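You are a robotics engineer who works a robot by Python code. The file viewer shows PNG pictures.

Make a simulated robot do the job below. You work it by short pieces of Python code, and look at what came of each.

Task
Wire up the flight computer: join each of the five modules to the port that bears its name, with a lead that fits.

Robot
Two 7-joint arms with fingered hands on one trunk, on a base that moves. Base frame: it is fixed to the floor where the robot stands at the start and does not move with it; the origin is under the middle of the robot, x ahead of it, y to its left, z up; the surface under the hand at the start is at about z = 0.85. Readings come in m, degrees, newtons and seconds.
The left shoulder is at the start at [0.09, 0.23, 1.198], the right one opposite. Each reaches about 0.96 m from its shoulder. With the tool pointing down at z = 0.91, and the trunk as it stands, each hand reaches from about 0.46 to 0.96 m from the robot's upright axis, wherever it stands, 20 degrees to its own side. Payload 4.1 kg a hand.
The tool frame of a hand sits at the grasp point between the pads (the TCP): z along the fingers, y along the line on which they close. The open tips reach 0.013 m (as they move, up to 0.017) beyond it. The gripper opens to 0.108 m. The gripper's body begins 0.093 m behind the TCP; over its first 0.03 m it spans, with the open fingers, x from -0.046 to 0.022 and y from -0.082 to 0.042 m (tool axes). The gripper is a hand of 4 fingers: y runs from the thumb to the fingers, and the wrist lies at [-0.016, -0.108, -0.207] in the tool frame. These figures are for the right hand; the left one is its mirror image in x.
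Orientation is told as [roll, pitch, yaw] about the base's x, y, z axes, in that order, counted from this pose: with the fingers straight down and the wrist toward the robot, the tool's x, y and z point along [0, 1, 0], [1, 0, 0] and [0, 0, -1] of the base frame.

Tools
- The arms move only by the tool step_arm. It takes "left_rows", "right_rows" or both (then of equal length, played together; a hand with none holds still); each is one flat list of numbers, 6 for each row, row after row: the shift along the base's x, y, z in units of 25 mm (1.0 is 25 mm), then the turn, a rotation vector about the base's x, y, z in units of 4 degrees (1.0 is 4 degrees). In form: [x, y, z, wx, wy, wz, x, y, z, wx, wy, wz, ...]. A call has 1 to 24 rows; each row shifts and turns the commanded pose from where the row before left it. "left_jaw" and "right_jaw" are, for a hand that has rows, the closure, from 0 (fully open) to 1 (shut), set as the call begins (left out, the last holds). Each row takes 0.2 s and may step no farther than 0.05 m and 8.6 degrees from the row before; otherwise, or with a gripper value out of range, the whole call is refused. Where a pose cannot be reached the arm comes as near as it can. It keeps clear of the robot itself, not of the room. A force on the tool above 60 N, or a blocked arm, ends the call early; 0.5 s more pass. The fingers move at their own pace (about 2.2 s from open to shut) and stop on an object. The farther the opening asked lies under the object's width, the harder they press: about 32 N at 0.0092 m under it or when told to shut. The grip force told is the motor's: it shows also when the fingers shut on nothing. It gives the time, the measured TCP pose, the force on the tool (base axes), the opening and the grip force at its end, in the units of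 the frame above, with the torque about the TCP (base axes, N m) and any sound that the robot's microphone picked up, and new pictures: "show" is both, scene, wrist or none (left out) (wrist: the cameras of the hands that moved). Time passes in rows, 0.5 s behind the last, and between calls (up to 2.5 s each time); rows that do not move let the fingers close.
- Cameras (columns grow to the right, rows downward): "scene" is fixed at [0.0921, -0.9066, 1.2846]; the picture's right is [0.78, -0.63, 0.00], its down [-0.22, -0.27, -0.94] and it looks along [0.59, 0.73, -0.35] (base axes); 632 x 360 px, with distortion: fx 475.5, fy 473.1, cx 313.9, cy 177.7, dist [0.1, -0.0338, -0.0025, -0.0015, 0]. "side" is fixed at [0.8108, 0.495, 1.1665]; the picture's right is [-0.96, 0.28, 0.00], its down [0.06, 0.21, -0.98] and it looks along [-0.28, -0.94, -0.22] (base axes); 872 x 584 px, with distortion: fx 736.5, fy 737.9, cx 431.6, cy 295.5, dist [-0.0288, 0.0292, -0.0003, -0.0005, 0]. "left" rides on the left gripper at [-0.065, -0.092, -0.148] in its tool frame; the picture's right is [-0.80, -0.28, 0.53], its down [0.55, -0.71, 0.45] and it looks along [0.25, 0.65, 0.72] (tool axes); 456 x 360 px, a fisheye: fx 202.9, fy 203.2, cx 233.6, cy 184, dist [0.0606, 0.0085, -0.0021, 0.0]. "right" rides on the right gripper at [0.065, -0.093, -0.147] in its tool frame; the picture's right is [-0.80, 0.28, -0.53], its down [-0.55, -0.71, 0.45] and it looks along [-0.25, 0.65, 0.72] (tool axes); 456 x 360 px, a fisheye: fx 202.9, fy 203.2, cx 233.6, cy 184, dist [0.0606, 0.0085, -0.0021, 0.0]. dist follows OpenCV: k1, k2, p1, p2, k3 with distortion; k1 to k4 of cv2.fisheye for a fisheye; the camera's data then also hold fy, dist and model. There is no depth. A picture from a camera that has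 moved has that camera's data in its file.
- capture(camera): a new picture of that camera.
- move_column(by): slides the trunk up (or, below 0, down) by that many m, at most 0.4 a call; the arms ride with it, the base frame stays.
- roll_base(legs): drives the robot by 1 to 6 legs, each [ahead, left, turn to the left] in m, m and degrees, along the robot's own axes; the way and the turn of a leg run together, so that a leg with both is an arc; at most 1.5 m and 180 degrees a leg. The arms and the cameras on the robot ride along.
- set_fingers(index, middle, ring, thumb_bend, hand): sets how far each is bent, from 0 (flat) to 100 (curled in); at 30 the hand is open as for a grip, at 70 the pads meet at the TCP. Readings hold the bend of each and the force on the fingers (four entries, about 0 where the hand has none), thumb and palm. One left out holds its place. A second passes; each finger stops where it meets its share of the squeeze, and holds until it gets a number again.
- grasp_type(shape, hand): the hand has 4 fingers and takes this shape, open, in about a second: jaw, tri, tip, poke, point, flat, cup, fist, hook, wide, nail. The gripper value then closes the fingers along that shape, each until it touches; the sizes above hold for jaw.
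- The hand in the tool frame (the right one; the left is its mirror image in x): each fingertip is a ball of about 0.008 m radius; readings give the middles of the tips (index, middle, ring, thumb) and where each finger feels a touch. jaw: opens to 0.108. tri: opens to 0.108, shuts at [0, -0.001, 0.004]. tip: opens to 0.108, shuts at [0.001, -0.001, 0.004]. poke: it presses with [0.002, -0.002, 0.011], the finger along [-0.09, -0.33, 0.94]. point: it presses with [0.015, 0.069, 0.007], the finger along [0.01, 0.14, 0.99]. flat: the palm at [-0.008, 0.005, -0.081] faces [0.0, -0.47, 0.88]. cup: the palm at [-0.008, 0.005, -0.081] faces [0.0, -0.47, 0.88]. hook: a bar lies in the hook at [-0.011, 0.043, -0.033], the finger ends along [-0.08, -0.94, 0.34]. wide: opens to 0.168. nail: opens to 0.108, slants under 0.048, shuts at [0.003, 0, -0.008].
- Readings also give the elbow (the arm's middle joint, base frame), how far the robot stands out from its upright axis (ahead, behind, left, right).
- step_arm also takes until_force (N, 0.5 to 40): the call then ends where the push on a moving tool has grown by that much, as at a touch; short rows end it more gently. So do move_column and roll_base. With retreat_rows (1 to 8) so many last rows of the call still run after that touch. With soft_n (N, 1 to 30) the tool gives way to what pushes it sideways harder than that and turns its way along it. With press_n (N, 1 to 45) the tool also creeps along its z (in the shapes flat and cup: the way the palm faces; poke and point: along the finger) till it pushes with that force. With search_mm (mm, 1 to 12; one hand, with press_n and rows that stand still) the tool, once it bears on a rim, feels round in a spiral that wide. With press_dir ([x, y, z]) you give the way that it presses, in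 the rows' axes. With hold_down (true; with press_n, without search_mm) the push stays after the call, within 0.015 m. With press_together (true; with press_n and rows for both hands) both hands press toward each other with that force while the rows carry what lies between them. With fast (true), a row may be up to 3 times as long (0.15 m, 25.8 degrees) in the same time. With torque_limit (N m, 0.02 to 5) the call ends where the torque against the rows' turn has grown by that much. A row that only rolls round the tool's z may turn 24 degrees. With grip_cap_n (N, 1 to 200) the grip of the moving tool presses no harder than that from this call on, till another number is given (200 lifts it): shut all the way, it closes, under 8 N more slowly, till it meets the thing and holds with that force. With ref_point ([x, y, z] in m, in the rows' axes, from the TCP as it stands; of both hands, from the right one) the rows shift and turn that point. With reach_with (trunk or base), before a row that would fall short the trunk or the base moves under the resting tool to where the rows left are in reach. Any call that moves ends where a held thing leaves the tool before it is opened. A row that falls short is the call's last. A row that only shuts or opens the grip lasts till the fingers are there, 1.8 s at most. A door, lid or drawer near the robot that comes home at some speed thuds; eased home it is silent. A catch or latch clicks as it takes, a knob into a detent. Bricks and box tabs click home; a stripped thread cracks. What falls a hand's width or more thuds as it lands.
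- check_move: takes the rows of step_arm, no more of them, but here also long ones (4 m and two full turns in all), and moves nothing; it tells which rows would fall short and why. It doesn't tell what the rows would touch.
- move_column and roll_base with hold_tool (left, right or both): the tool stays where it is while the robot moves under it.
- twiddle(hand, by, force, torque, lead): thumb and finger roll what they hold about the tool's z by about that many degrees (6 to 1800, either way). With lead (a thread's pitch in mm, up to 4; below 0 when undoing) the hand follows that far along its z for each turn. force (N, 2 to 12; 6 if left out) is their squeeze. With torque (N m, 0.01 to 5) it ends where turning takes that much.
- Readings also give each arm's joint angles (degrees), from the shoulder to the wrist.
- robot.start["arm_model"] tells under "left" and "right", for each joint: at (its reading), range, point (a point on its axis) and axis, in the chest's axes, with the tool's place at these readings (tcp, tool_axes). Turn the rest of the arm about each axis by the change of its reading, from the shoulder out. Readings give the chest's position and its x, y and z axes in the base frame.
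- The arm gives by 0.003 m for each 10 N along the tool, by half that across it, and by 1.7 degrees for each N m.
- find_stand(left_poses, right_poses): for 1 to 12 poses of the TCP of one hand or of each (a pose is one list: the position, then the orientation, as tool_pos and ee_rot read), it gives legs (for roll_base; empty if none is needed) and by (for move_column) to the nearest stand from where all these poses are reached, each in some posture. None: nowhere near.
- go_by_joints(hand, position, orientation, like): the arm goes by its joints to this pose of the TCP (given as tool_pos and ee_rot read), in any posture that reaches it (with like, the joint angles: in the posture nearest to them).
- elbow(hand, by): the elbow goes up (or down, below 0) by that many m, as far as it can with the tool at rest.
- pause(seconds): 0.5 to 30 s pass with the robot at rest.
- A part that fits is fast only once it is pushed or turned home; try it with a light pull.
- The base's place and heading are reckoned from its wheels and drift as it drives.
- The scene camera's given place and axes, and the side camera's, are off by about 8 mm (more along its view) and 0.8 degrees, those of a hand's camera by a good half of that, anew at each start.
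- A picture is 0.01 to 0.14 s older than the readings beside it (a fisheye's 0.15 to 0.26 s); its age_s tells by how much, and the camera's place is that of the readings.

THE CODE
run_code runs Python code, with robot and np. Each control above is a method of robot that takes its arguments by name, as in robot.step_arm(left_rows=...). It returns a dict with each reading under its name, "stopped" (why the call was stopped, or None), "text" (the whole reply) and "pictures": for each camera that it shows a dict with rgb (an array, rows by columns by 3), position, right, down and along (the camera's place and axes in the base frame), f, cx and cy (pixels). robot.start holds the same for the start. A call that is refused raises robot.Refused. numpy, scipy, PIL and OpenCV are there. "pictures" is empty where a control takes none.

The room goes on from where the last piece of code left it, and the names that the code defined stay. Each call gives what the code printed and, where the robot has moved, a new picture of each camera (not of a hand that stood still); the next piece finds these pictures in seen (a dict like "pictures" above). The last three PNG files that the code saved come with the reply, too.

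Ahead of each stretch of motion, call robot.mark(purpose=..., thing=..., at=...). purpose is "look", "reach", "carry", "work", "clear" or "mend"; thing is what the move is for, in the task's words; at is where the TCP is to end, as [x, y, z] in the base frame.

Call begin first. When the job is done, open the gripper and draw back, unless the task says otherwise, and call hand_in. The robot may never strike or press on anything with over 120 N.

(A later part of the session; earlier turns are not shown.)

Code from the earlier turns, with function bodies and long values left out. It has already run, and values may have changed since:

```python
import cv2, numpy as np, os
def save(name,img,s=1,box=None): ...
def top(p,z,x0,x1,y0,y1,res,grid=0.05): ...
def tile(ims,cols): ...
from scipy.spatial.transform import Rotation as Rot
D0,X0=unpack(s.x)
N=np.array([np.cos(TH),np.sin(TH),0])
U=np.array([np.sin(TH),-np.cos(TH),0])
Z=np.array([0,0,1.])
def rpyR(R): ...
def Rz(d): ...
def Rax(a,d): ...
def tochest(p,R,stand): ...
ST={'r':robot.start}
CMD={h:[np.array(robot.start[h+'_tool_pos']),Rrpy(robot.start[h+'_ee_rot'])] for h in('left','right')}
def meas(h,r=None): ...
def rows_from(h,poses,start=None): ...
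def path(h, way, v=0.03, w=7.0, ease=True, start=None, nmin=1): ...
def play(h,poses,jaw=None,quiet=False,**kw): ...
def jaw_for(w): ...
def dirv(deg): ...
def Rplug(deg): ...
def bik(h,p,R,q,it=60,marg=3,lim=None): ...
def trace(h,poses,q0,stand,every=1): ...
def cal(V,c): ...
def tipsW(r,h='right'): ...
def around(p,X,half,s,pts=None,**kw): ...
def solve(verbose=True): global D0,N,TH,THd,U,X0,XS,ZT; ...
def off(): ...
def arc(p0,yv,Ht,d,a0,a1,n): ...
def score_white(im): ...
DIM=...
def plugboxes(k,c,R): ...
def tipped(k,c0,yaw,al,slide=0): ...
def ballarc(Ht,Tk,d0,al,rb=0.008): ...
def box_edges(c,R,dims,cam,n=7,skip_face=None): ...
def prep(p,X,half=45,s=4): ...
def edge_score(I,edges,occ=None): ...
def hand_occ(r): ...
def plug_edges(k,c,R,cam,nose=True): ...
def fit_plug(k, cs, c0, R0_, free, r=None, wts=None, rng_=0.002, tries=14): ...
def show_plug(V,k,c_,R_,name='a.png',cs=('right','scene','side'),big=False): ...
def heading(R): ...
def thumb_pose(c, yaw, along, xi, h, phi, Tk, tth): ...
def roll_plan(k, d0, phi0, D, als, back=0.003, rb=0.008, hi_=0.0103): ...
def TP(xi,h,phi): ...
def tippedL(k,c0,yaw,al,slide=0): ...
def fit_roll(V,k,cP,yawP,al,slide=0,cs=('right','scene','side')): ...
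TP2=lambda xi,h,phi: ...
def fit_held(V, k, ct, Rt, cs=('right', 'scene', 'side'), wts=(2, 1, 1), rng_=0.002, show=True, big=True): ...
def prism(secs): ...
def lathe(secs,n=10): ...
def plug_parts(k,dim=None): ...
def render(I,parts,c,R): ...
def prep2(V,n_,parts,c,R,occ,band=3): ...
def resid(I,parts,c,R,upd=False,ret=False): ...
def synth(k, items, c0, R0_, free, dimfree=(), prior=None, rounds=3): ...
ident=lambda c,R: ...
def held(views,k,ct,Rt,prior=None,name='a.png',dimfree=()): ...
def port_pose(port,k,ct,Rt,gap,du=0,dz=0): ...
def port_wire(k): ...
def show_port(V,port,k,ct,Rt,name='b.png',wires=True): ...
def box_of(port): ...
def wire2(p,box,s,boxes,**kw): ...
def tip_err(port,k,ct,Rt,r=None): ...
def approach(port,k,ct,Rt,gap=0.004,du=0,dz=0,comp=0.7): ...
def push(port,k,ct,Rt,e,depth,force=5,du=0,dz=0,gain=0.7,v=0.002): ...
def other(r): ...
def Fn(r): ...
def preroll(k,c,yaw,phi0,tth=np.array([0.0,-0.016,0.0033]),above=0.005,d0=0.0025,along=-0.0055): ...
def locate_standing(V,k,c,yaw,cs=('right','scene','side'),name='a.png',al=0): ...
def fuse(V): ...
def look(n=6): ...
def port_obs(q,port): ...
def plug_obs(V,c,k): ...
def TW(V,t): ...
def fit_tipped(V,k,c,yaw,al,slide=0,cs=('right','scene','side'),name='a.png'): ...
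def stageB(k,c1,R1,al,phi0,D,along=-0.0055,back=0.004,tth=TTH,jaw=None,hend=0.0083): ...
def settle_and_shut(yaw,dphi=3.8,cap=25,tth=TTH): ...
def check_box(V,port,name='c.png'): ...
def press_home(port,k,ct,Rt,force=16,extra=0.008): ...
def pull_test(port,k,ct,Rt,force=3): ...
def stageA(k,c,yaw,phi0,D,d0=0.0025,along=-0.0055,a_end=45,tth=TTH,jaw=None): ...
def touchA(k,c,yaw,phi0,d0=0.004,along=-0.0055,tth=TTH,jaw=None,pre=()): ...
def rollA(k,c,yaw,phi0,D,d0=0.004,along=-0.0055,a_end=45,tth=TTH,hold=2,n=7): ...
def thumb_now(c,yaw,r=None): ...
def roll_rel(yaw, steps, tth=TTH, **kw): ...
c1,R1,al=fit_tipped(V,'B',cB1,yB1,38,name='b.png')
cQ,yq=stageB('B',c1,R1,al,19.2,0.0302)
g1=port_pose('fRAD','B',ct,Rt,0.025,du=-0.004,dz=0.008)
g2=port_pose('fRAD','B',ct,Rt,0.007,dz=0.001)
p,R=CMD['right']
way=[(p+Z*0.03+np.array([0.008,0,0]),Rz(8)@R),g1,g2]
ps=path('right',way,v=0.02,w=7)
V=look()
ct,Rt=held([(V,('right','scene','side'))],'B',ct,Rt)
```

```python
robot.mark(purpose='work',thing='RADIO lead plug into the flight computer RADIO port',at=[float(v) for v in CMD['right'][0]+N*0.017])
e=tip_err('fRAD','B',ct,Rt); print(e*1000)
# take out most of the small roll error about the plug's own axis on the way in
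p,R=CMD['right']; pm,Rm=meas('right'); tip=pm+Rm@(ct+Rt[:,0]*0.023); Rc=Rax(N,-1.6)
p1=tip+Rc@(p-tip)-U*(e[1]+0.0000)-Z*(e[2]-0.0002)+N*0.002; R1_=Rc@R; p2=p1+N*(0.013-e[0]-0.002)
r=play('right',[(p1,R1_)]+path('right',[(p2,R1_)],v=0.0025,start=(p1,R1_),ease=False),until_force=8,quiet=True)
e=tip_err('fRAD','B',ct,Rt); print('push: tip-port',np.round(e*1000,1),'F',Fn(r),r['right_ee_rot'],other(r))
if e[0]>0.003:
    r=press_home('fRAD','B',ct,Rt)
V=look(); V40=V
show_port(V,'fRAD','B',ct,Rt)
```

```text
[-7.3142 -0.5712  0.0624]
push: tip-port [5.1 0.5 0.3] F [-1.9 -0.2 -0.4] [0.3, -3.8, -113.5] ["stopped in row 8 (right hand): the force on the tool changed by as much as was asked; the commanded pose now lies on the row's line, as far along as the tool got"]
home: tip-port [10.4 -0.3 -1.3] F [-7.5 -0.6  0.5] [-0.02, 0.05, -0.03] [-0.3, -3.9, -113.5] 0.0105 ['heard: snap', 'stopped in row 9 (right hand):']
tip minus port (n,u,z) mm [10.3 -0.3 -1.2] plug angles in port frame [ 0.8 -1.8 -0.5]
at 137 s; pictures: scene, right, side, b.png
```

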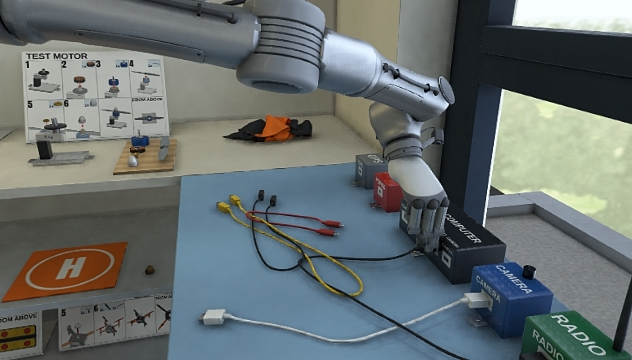

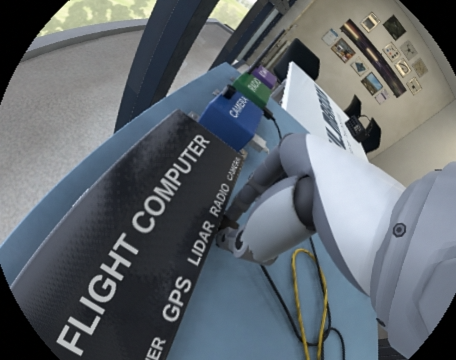

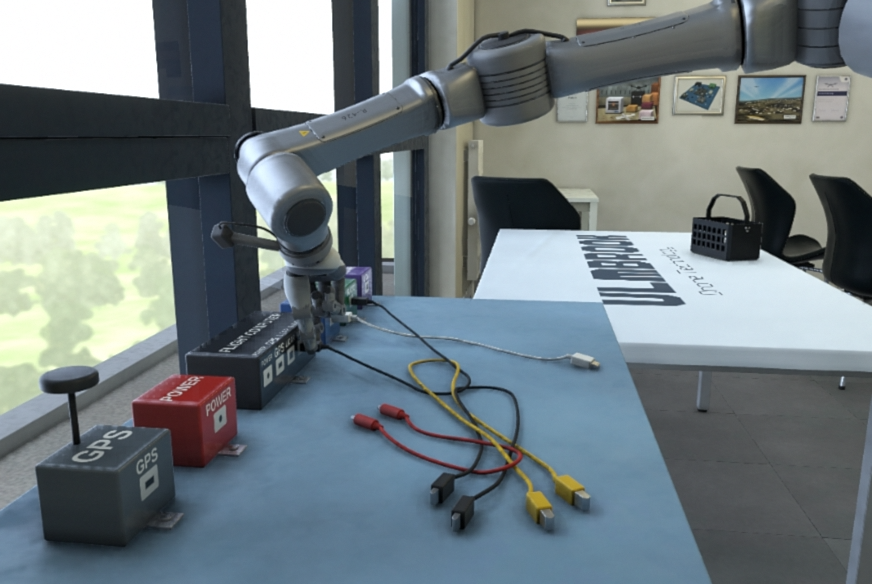

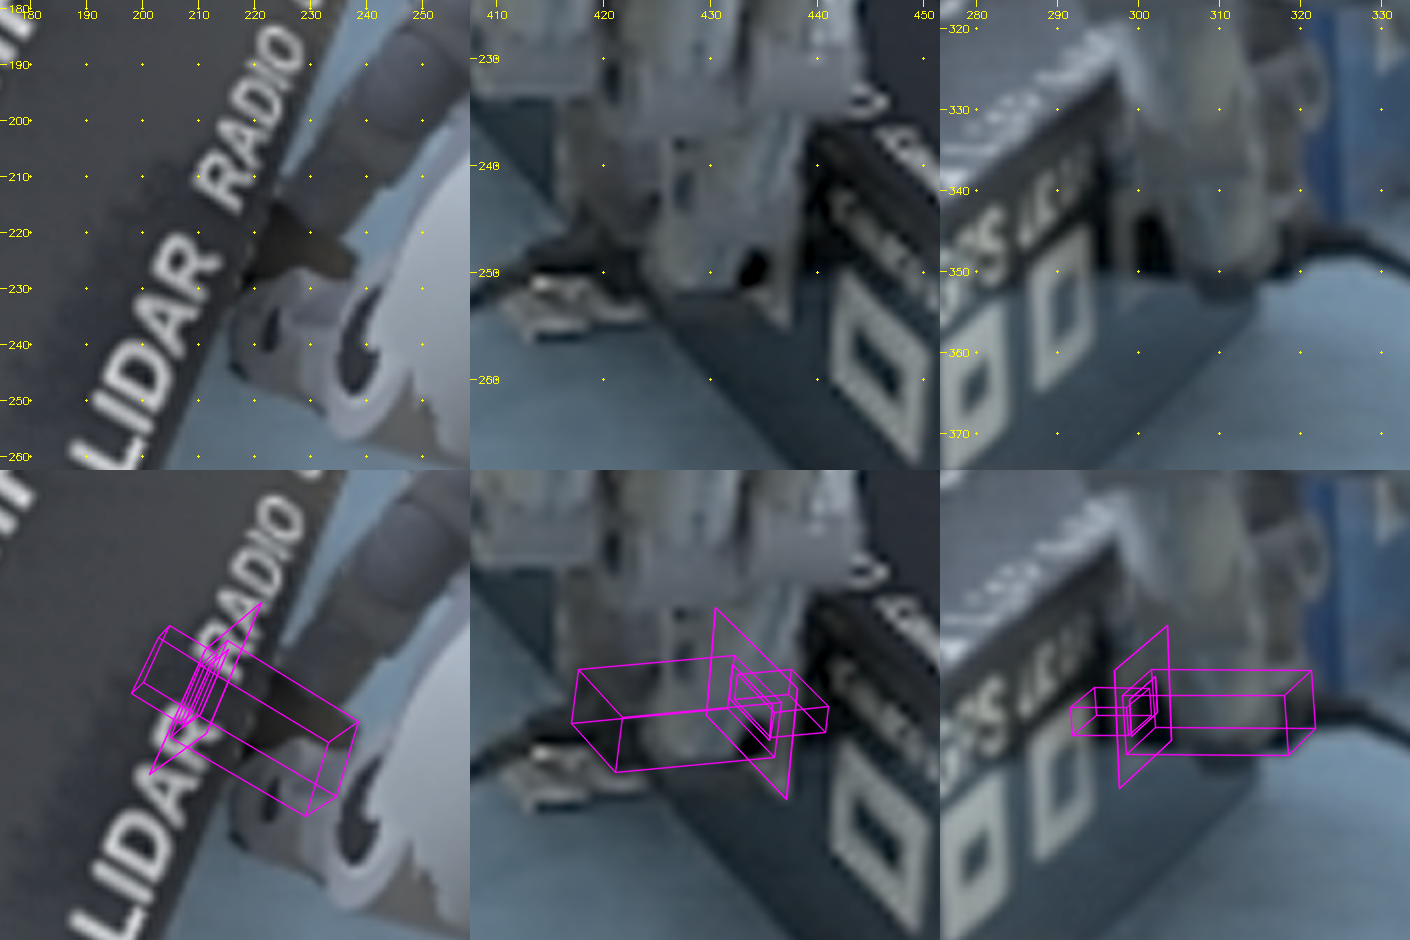

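```python
def pull(port,k,ct,Rt,target=3.5):
    p,R=CMD['right']; f0=-Fn(ST['r'])[0]; d=float(np.clip((f0+target)/2.35,1.5,8))*0.001
    r=play('right',path('right',[(p-N*d,R)],v=0.0016,ease=False)+[(p-N*d,R)]*2,quiet=True)
    print('pull %.1f mm: tip-port'%(d*1000),np.round(tip_err(port,k,ct,Rt)*1000,1),'F',Fn(r),[l[:30] for l in other(r)]); return r
robot.mark(purpose='work',thing='RADIO lead plug (light pull to check it)',at=[float(v) for v in meas('right')[0]])
r=pull('fRAD','B',ct,Rt)
V=look(); V41=V
cW=np.array([0.33,-0.378,ZT+0.011])
best_=[]
for al0 in (-55,-20,20,55):
    c_,R_=tippedL('W',cW,127,al0); c_[:2]=cW[:2]; a=dirv(127); s_=np.cross(Z,a)
    c1,R1,dim,inf=synth('W',[(V,n_,1,ident) for n_ in('scene','side')],c_,R_,[('t',a),('t',s_),('t',Z),('r',Z),('r',a),('r',s_)],prior=[.3,.3,1,.5,.2,1],rounds=5)
    s_=np.cross(Z,R1[:,0]); s_/=np.linalg.norm(s_); al=np.degrees(np.arctan2(R1[:,1]@s_,R1[2,1]))
    print(al0,'->',c1,'h %.1f yaw %.1f alpha %.1f pitch %.1f rms %.2f'%((c1[2]-ZT)*1000,heading(R1),al,np.degrees(np.arcsin(R1[2,0])),inf['rms'])); best_.append((inf['rms'],c1,R1))
_,cW,RW=min(best_,key=lambda t:t[0])
show_plug(V,'W',cW,RW,cs=('scene','side'),big=True)
save('b.png',top(cal(V,'scene'),ZT+0.006,0.25,0.8,-0.85,0.1,0.0007))
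```

```text
pull 4.7 mm: tip-port [ 8.3  0.7 -0.4] F [ 5.7 -0.2  0. ] []
-55 -> [ 0.3312 -0.376   0.8519] h 1.3 yaw 125.0 alpha -66.0 pitch -1.7 rms 0.86
-20 -> [ 0.3325 -0.375   0.8552] h 4.6 yaw 124.1 alpha -16.2 pitch -3.4 rms 0.86
20 -> [ 0.3283 -0.3801  0.8624] h 11.8 yaw 143.7 alpha 31.8 pitch 2.1 rms 0.83
55 -> [ 0.3323 -0.3759  0.8607] h 10.1 yaw 130.5 alpha 69.6 pitch 0.2 rms 0.86
at 139 s; pictures: scene, side, a.png, b.png
```

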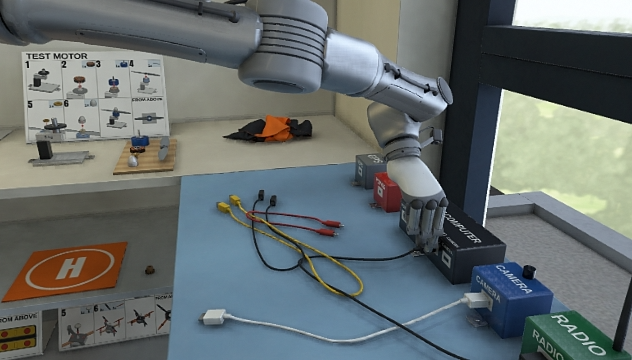

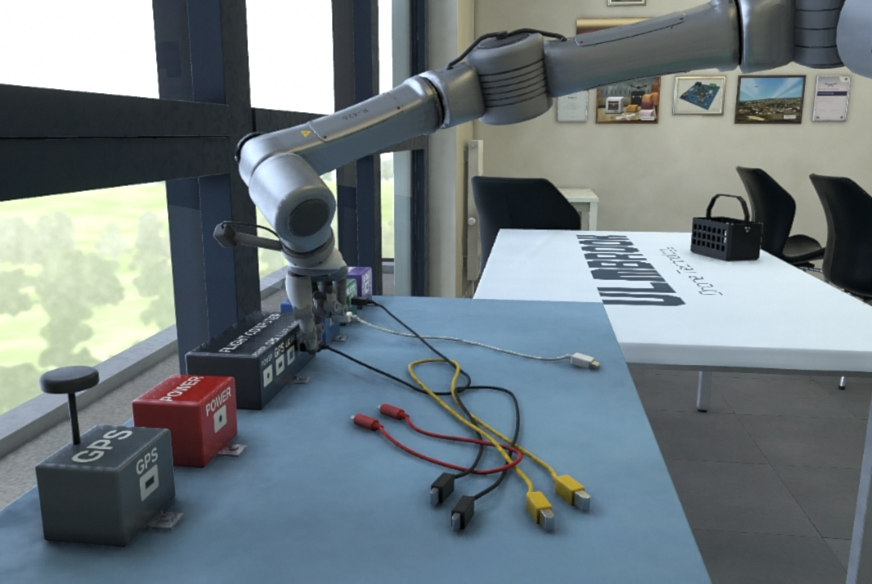

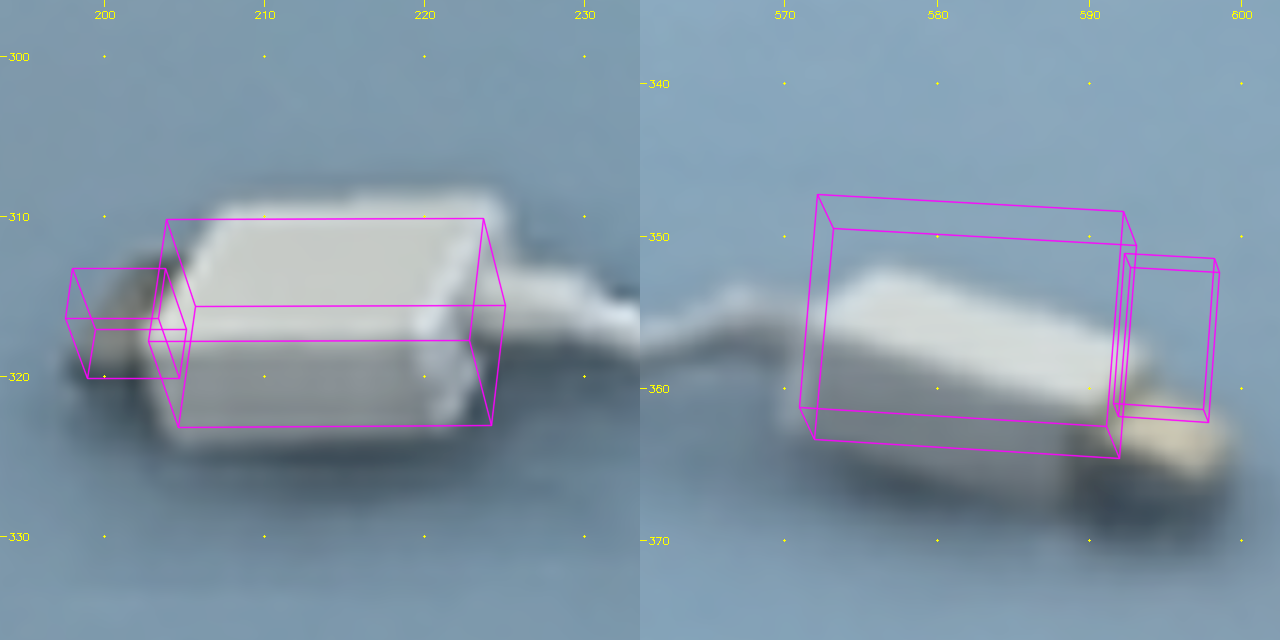

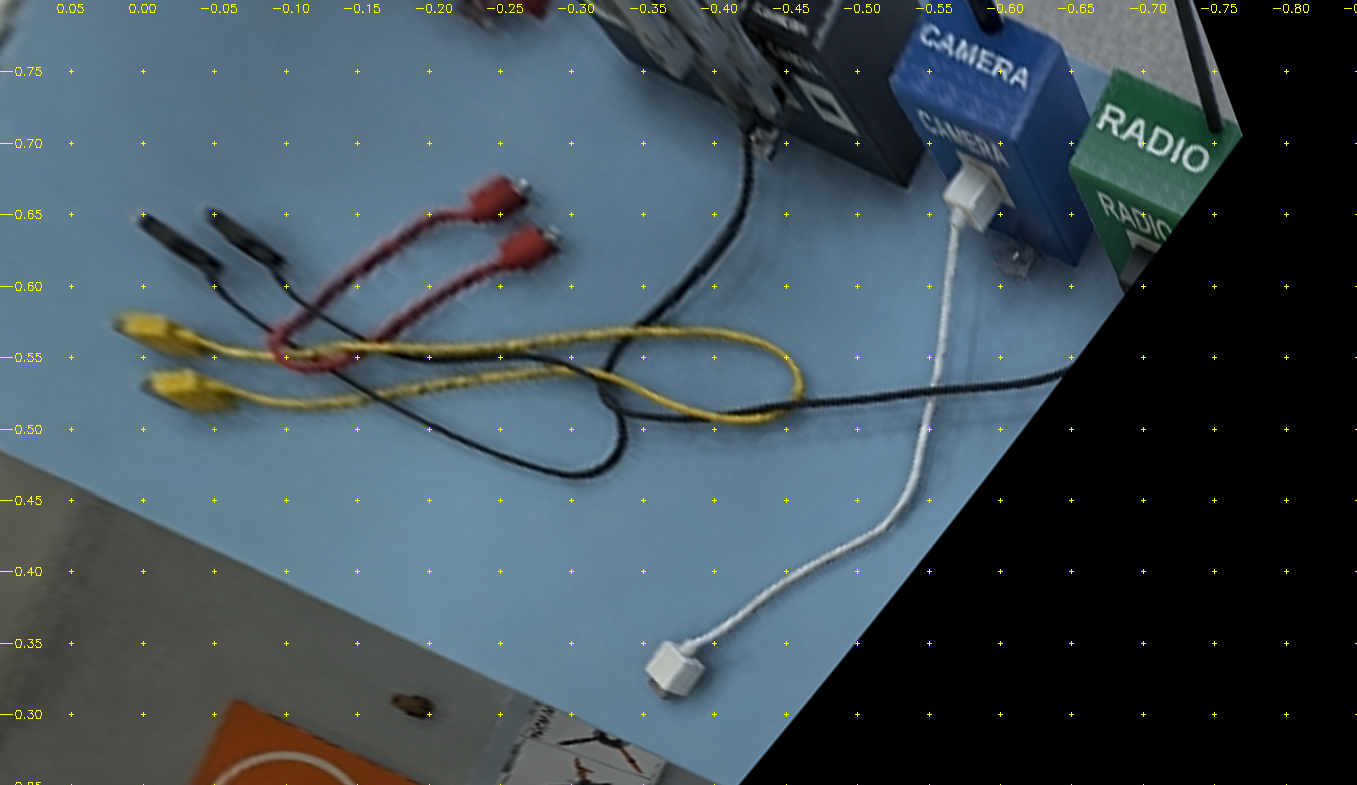

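```python
def plugpose(k,c,yaw,al):
    a=dirv(yaw); R=Rax(a,-al)@np.array([a,Z,np.cross(a,Z)]).T; Wd,Tk=DIM[k][1:3]
    return np.array([c[0],c[1],ZT+Wd/2*abs(np.cos(np.radians(al)))+Tk/2*abs(np.sin(np.radians(al)))]),R
def alpha(R1):
    s_=np.cross(Z,R1[:,0]); s_/=np.linalg.norm(s_); return np.degrees(np.arctan2(R1[:,1]@s_,R1[2,1]))
def fit_any(V,k,c,yaw,al,cs=('right','scene','side'),name='a.png',show=True,prior=[.4,.4,1.5,.6,.3,1.2],big=False):
    c_,R_=plugpose(k,c,yaw,al); a=dirv(yaw); s_=np.cross(Z,a)
    c1,R1,dim,inf=synth(k,[(V,n_,1.5 if n_=='right' else 1,ident) for n_ in cs],c_,R_,[('t',a),('t',s_),('t',Z),('r',Z),('r',a),('r',s_)],prior=prior,rounds=4)
    al=alpha(R1); T=tipsW(V['r'])
    print('centre',c1,'h %.1f (on table %.1f) yaw %.1f alpha %.1f pitch %.1f rms %.2f'%((c1[2]-ZT)*1000,(plugpose(k,c1,0,al)[0][2]-ZT)*1000,heading(R1),al,np.degrees(np.arcsin(R1[2,0])),inf['rms']),'tips in plug',np.round((T[[0,3]]-c1)@R1*1000,1).tolist())
    if show: show_plug(V,k,c1,R1,name=name,cs=cs,big=big)
    return c1,R1,al
for al0 in (90,105,120):
    cW,RW,alW=fit_any(V,'W',np.array([0.331,-0.377]),125,al0,cs=('scene','side'),big=True,name='a.png' if al0==105 else 'b.png')
```

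```text
centre [ 0.3313 -0.3746  0.858 ] h 7.3 (on table 5.5) yaw 131.6 alpha 89.7 pitch -7.8 rms 0.68 tips in plug [[-305.7, -196.4, -9.6], [-294.8, -221.6, -8.9]]
centre [ 0.3313 -0.3746  0.858 ] h 7.3 (on table 5.5) yaw 131.9 alpha 89.9 pitch -8.0 rms 0.68 tips in plug [[-306.8, -194.5, -11.2], [-296.1, -219.7, -10.7]]
centre [ 0.3302 -0.3785  0.8616] h 11.0 (on table 8.8) yaw 126.5 alpha 111.8 pitch -4.7 rms 0.82 tips in plug [[-284.4, -211.1, -80.3], [-271.3, -233.5, -89.2]]
at 139 s; pictures: a.png, b.png
```

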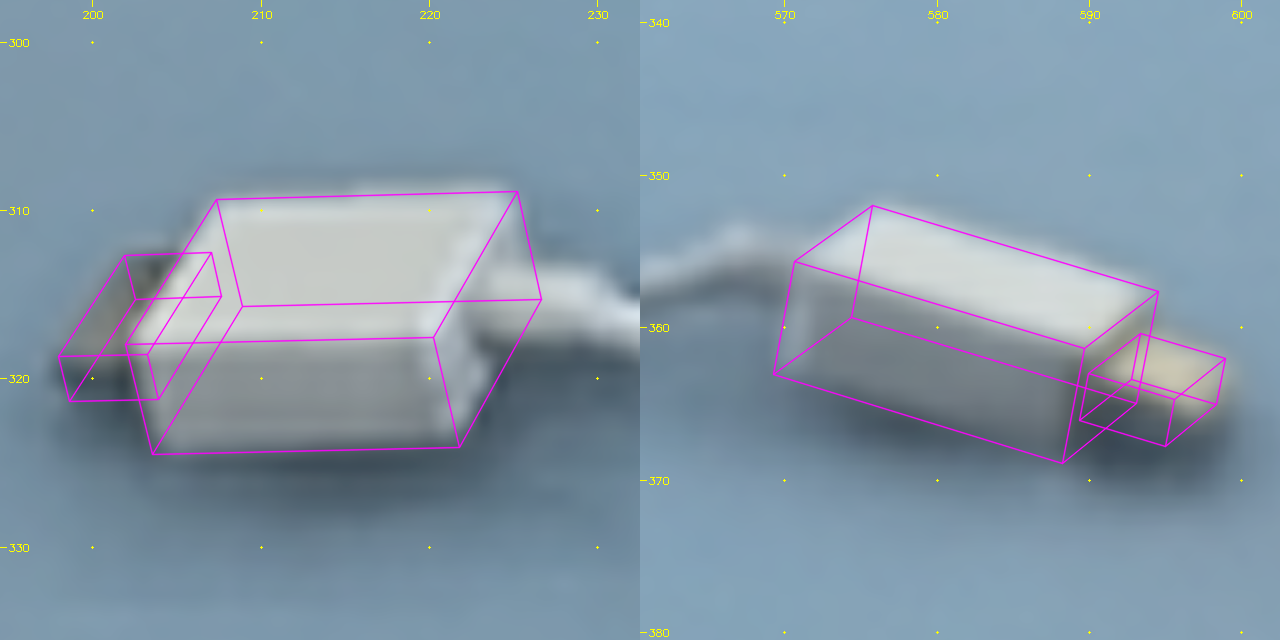

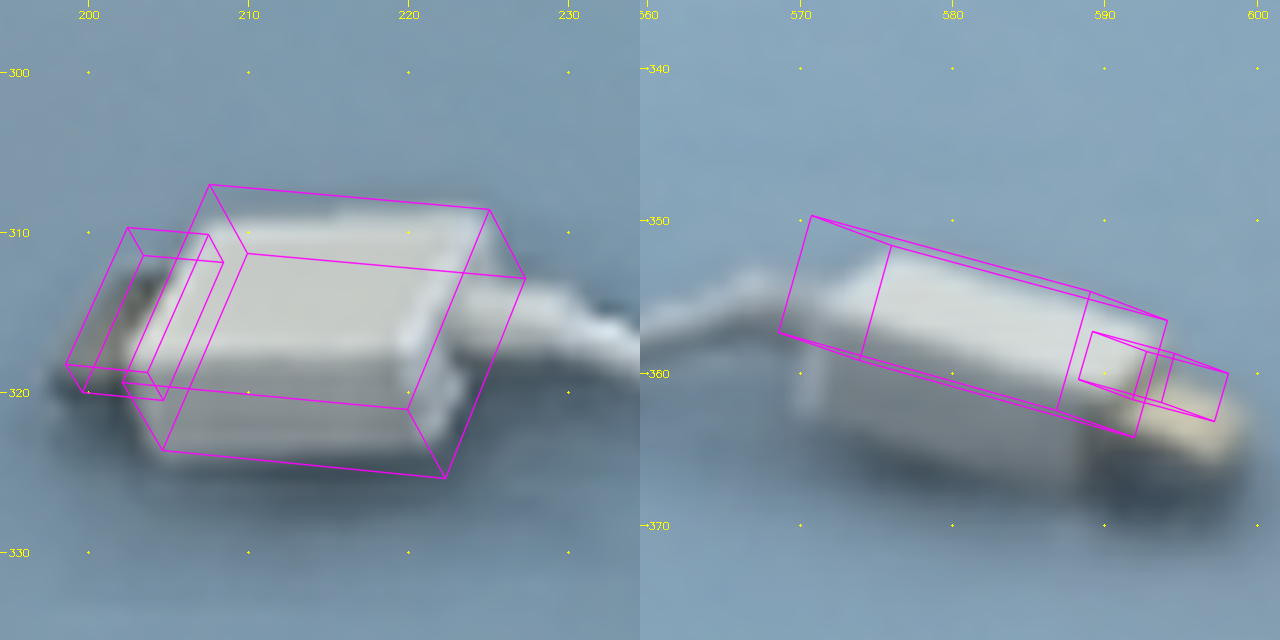

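```python
cW,RW,alW=fit_any(V,'W',np.array([0.3313,-0.3746]),131,90,cs=('scene','side'),show=False)
yW=heading(RW)
def grasp_pose(c,yaw,along=-0.0055,zt=0.0148,phi=-1.5,pitch=0):
    a=dirv(yaw); R=Rax(np.cross(Z,a),pitch)@Rax(a,phi)@Rplug(yaw)
    return np.array([c[0],c[1],ZT+zt])+a*along,R
gW=grasp_pose(cW,yW)
p,R=CMD['right']; p1=p+N*0.0024
hov=(gW[0]+Z*0.018,gW[1])
mid=(np.array([0.47,-0.40,0.95]),Rz(85)@R)
way=[(p1+Z*0.03-N*0.012,R),mid,(gW[0]+Z*0.045,Rz(-6)@gW[1]),hov]
ps=path('right',way,v=0.03,w=8.2,start=(p1,R)); print(len(ps))
q=trace('right',ps+[gW],V['r']['right_joint angles'],(0,0,0,0.12),every=3)
print(robot.check_move(right_rows=rows_from('right',ps[1::2]+[gW]))['text'][:600])
print(V['r']['right_joint angles'])
```

```text
centre [ 0.3313 -0.3745  0.858 ] h 7.4 (on table 5.6) yaw 132.0 alpha 89.6 pitch -8.1 rms 0.68 tips in plug [[-307.1, -194.1, -10.6], [-296.4, -219.3, -9.9]]
22
0 [ 0.68  -0.457  0.907] [  -0.   -4. -113.] [  75.   45.  -97.   42. -104.   91.  -52.] e0 m24 elbow [ 0.43 -0.41  1.26]
3 [ 0.627 -0.442  0.928] [ -0.  -4. -94.] [  81.   58. -104.   75. -109.   85.  -48.] e0 m30 elbow [ 0.39 -0.47  1.32]
6 [ 0.569 -0.426  0.936] [ -0.  -4. -69.] [  82.   69. -106.  100. -123.   79.  -51.] e0 m36 elbow [ 0.35 -0.51  1.35]
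9 [ 0.51  -0.411  0.944] [ -0.  -4. -45.] [  78.   80. -102.  120. -139.   74.  -61.] e0 m24 elbow [ 0.28 -0.56  1.36]
12 [ 0.455 -0.398  0.945] [ -0.  -4. -21.] [  65.   92.  -92.  132. -150.   61.  -78.] e0 m12 elbow [ 0.21 -0.59  1.35]
15 [ 0.404 -0.39   0.931] [-1. -3.  3.] [  46.  100.  -79.  135. -155.   39.  -98.] e0 m9 elbow [ 0.14 -0.61  1.36]
18 [ 0.353 -0.382  0.916] [-0. -2. 27.] [  31.  105.  -72.  131. -146.   15. -130.] e0 m13 elbow [ 0.11 -0.61  1.37]
21 [ 0.335 -0.379  0.883] [ 0. -1. 42.] [  65.  100. -116.  123. -139.    1. -150.] e0 m21 elbow [ 0.15 -0.61  1.37]
every row is in reach
right fingertips at the last pose, as now bent (base frame): [[0.344, -0.37, 0.862], [0.338, -0.39, 0.929], [0.349, -0.405, 0.936], [0.325, -0.389, 0.862]]
[69.9, 45.7, -84.6, 44.2, -115.1, 95.1, -51.2]
at 139 s; pictures: scene, side
```

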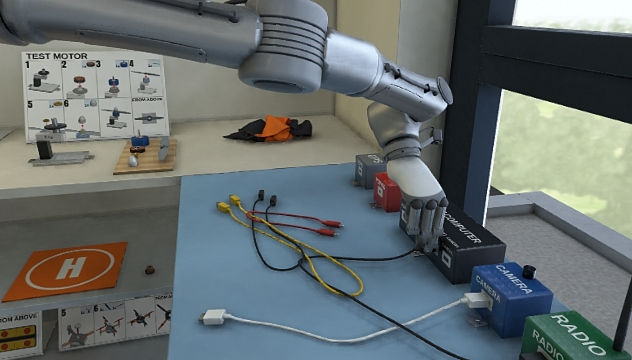

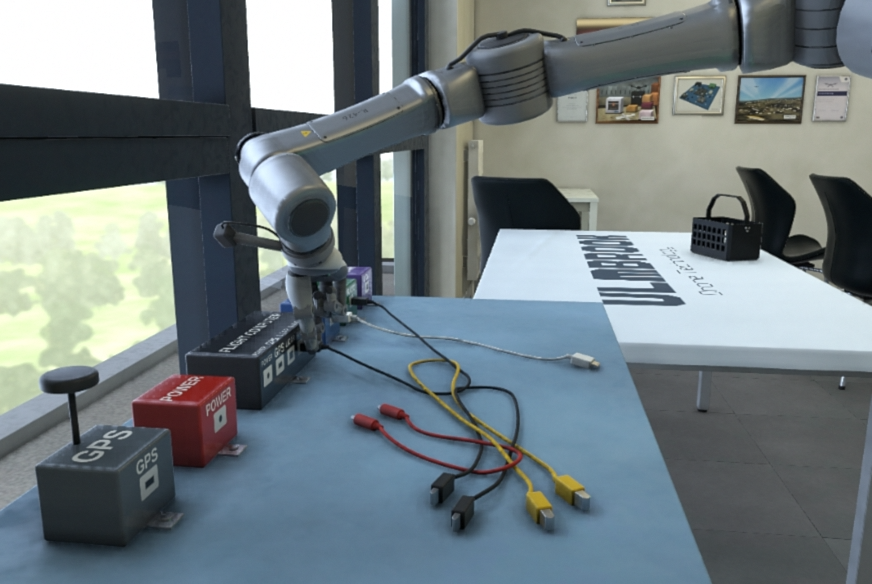

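```python
for k_ in ('V7','V9','V11','V12','V13','V14'): print(k_,globals()[k_]['r']['right_joint angles'],np.round(globals()[k_]['r']['right_ee_rot']))
print([ (j['range']) for j in robot.start['arm_model']['right']['joints']] if 'joints' in robot.start['arm_model']['right'] else robot.start['arm_model']['right'])
for pitch in (-8,0,8):
    g=grasp_pose(cW,yW,pitch=pitch); print('pitch',pitch,np.round(rpyR(g[1]),1),'tool x z-comp',np.round(g[1][2,0],2))
    way=[(p1+Z*0.03-N*0.012,R),mid,(g[0]+Z*0.045,Rz(-6)@g[1]),(g[0]+Z*0.018,g[1])]
    ps_=path('right',way,v=0.03,w=8.2,start=(p1,R))
    q=np.array(V['r']['right_joint angles'],float)[None]
    for i,(pp,RR) in enumerate(ps_+[g]):
        a_,b_=tochest(pp,RR,(0,0,0,0.12)); q,e,mg,_=bik('right',a_[None],b_[None],q,it=20)
        if i>=len(ps_)-5: print('   ',i,np.round(q[0]),'e%.0f m%.0f'%(e[0]*1000,mg[0]))
```

```text
V7 [30.4, 94.2, -67.7, 129.3, -137.9, 23.1, -143.3] [-0.  0. 34.]
V9 [30.6, 89.0, -67.5, 125.9, -138.3, 25.3, -143.1] [ 0.  0. 34.]
V11 [47.2, 79.1, -75.2, 118.2, -112.2, 55.4, -158.1] [ 0. 27. 33.]
V12 [19.6, 90.7, -59.4, 128.4, -152.8, 20.3, -132.5] [ 0. -6. 33.]
V13 [23.6, 93.4, -55.8, 131.3, -139.4, 31.5, -133.9] [ 0.  0. 25.]
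V14 [46.1, 62.0, -48.9, 63.4, -136.6, 99.4, -54.2] [   5.   -2. -117.]
{'at': [-18.68, 79.55, 54.19, 130.28, 88.01, -90.99, 27.88], 'range': [[-66.0, 170.0], [-23.0, 147.0], [-147.0, 147.0], [2.0, 144.0], [-164.0, 164.0], [-115.0, 115.0], [-172.0, 172.0]], 'point': [[0.0663, -0.1632, 0.0009], [0.0593, -0.2364, 0.0021], [0.0423, -0.3486, -0.0159], [0.0273, -0.617, -0.0393], [0.1129, -0.5953, 0.0267], [0.2926, -0.5475, 0.1683], [0.3259, -0.5476, 0.1245]], 'axis': [[-0.001, -0.9547, 0.2975], [-0.9483, 0.0953, 0.3027], [-0.1481, -0.9765, -0.1564], [-0.6048, -0.0358, 0.7956], [0.6927, 0.4693, 0.5476], [0.3717, -0.883, 0.2866], [0.606, -0.0031, -0.7955]], 'slides': [False, False, False, False, False, False, False], 'tcp': [0.4019, -0.5321, -0.0382], 'tool_axes': [[0.0004, 1.0, -0.0036], [1.0, -0.0004, 0.0052], [0.0052, -0.0036, -1.0]]}
pitch -8 [ 8.  -1.5 41.8] tool x z-comp 0.14
    17 [  40.  104.  -80.  127. -137.   13. -128.] e0 m17
    18 [  81.  102. -131.  122. -119.   -1. -154.] e0 m16
    19 [  95.   99. -144.  126. -161.   -1. -115.] e1 m3
    20 [  89.   96. -141.  121. -152.   -6. -127.] e0 m6
    21 [  87.   94. -140.  119. -150.   -8. -131.] e0 m7
    22 [  78.   93. -133.  117. -147.   -8. -135.] e0 m14
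pitch 0 [ 0.  -1.5 42. ] tool x z-comp -0.0
    17 [  34.  104.  -72.  133. -152.   23. -116.] e0 m11
    18 [  31.  105.  -72.  131. -146.   15. -130.] e0 m13
    19 [  42.  105.  -88.  127. -128.    6. -157.] e0 m15
    20 [  63.  101. -113.  124. -133.    1. -156.] e0 m16
    21 [  65.  100. -116.  123. -139.    1. -150.] e0 m21
    22 [  52.   98. -103.  122. -141.    2. -149.] e0 m22
pitch 8 [-8.  -1.5 42.2] tool x z-comp -0.14
    17 [  30.  102.  -67.  138. -160.   33. -112.] e0 m4
    18 [  23.  103.  -62.  137. -160.   27. -120.] e0 m4
    19 [  18.  104.  -59.  136. -157.   20. -130.] e0 m7
    20 [  14.  102.  -57.  132. -152.   16. -141.] e0 m12
    21 [  13.  101.  -57.  129. -148.   14. -148.] e0 m15
    22 [  10.   98.  -55.  127. -149.   14. -149.] e0 m15
at 139 s; pictures: none, as the robot has not moved
```

```python
gW=grasp_pose(cW,yW,pitch=8,phi=-1); g2=grasp_pose(cW,yW-5,pitch=6,phi=7)
p,R=CMD['right']; p1=p+N*0.0024
robot.mark(purpose='clear',thing='RADIO lead plug in the flight computer',at=[float(v) for v in p1+Z*0.03-N*0.012])
r=play('right',[(p1,R)]*2,jaw=jaw_for(0.027),grip_cap_n=4,quiet=True); print(r['right_width'],Fn(r),other(r))
hov=(gW[0]+Z*0.016,gW[1])
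mid=(np.array([0.47,-0.40,0.95]),Rax(dirv(60),5)@Rplug(60))
way=[(p1+Z*0.03-N*0.012,R),mid,(g2[0]+Z*0.042,g2[1]),hov]
ps=path('right',way,v=0.03,w=8.2); print(len(ps))
robot.mark(purpose='reach',thing='other plug of the CAMERA lead',at=[float(v) for v in gW[0]])
r=play('right',ps)
V=look(); V42=V
cW,RW,alW=fit_any(V,'W',cW,yW,90)
save('b.png',tile([around(cal(V,'scene'),X0['fRAD'],30,12,gamma=0.7),around(cal(V,'side'),X0['fRAD'],30,12,gamma=0.7)],2))
```

```text
0.0187 [-0.  -0.3  0.2] []
23
t 145.9 stopped None | pos [0.3357, -0.3809, 0.8816] nu [0.4649 0.204  0.8816] rot [-7.6, -1.1, 42.1] | err mm [ 0.7 -2.3  0.2]
   F [-0.6, -0.3, 0.3] T [0.01, -0.02, 0.01] w 0.0284 grip 0.1 ff [0.0, 0.0, 0.0, 0.0, 0.0, 0.1] tips [[0.0001, 0.0218, 0.0058], [-0.0092, -0.0039, -0.0514], [-0.0271, -0.0089, -0.0602], [-0.0013, -0.022, 0.0034]] q [37.9, 101.7, -84.1, 133.9, -165.7, 16.5, -128.8]
   extra {"right joints allow a turn about the tool's z of": [0.0, 0.0]}
centre [ 0.3312 -0.3746  0.8582] h 7.6 (on table 5.6) yaw 133.7 alpha 90.7 pitch -9.5 rms 0.77 tips in plug [[-11.0, -21.1, 16.1], [-11.1, 22.7, 18.3]]
at 146 s; pictures: scene, right, side, a.png, b.png
```

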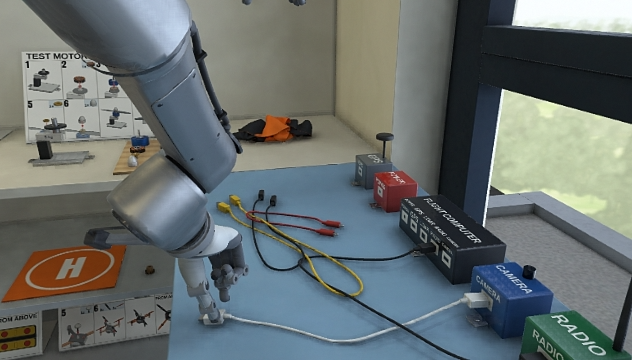

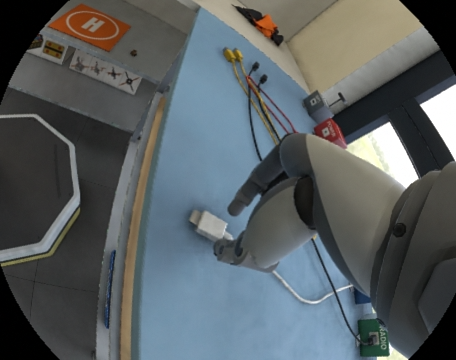

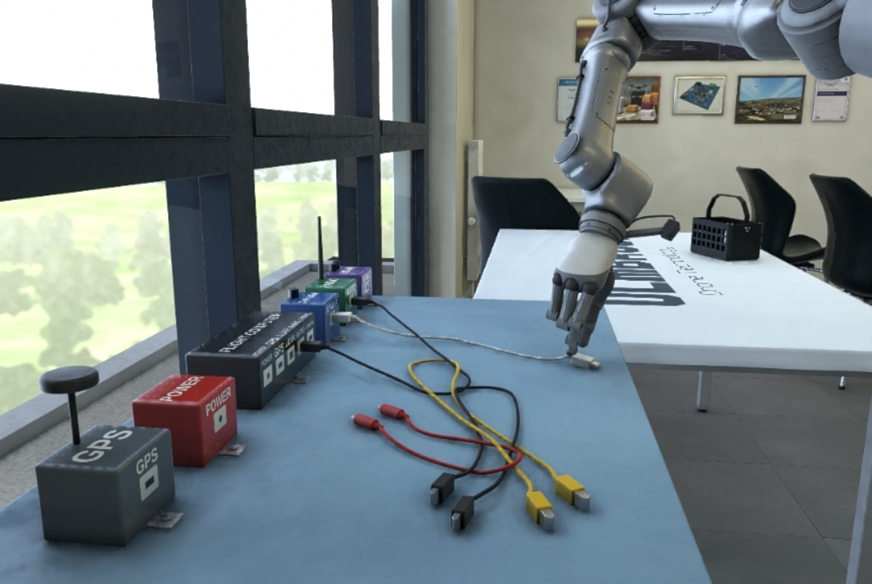

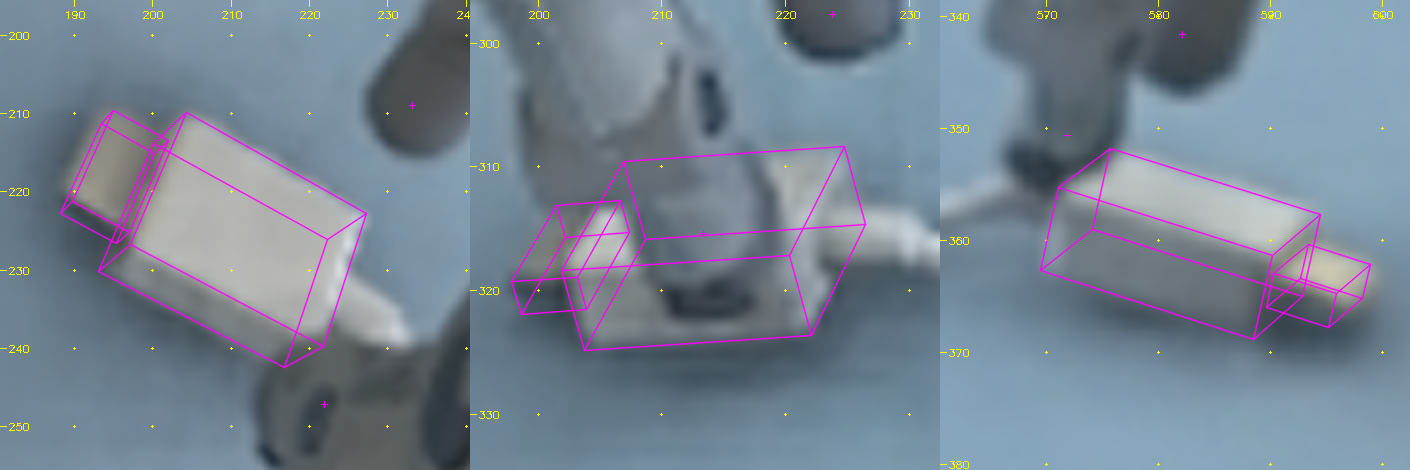

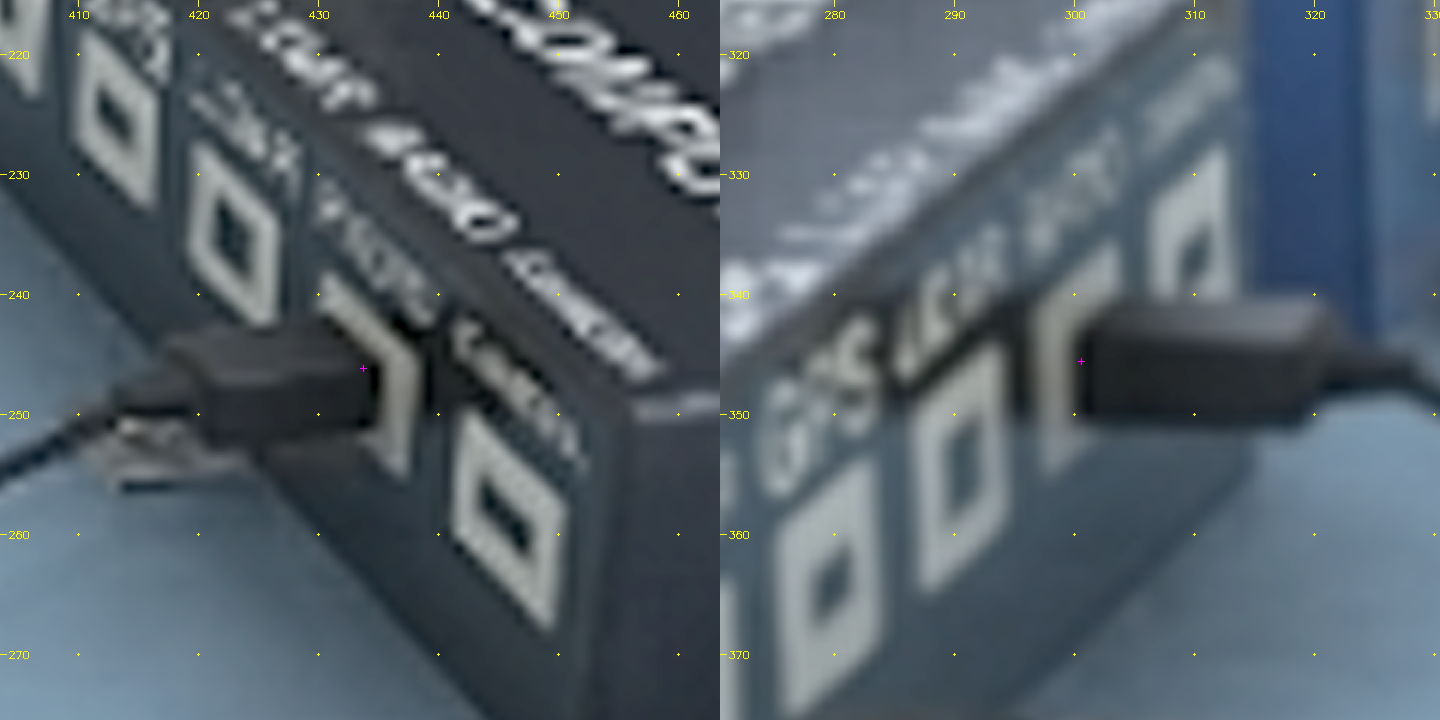

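```python
yW=heading(RW)
g=grasp_pose(cW,yW-1.2,along=-0.0042,zt=0.0150,pitch=7.5,phi=-0.5); o=off()*0.7
r=play('right',path('right',[(g[0]-o,g[1])],v=0.005,ease=True),jaw=jaw_for(0.0225),until_force=5)
T=tipsW(r); print(np.round((T[[0,3]]-cW)@RW*1000,1))
p,R=CMD['right']
r=play('right',[(p,R)]*3,jaw=1.0,grip_cap_n=25,quiet=True); print('shut',r['right_width'],r['right_finger_force'],r['right_finger forces'],r.get('right_touch'),r['right_contact_force'])
V=look(); V43=V
ct,Rt=held([(V,('right','scene','side'))],'W',np.array([0.005,0,0.007]),Rot.from_euler('xyz',[2,0,0],degrees=True).as_matrix())
```

```text
t 147.4 stopped None | pos [0.3328, -0.3781, 0.8654] nu [0.4611 0.2027 0.8654] rot [-7.1, -0.6, 42.4] | err mm [-1.  -1.5 -0.2]
   F [-0.3, -0.6, -0.1] T [0.01, 0.0, -0.02] w 0.0226 grip 0.0 ff [0.0, 0.1, 0.0, 0.1, 0.0, 0.0] tips [[0.002, 0.0177, 0.004], [-0.0092, -0.0042, -0.0502], [-0.0263, -0.0077, -0.0594], [-0.0008, -0.0204, 0.0031]] q [29.9, 99.0, -76.8, 131.5, -163.0, 16.5, -133.0]
   extra {"right joints allow a turn about the tool's z of": [0.0, 0.0]}
[[ -3.1 -16.6   2.5]
 [ -5.   21.6   3.5]]
shut 0.0163 25.1 [22.6, 0.0, 0.0, 0.0, 22.6, 0.0] [[0.0016, 0.0119, 0.004], None, None, [-0.0007, -0.0093, 0.0031]] [-0.2, -0.6, 0.1]
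in tool: centre [5.9 1.3 5.9] rot xyz [ 2.8 -1.1 -3. ] tip [27.6  0.2  6.3] sd [0.08 0.11 0.1  0.16 0.13 0.11] rms 0.70
at 149 s; pictures: scene, right, side, a.png
```

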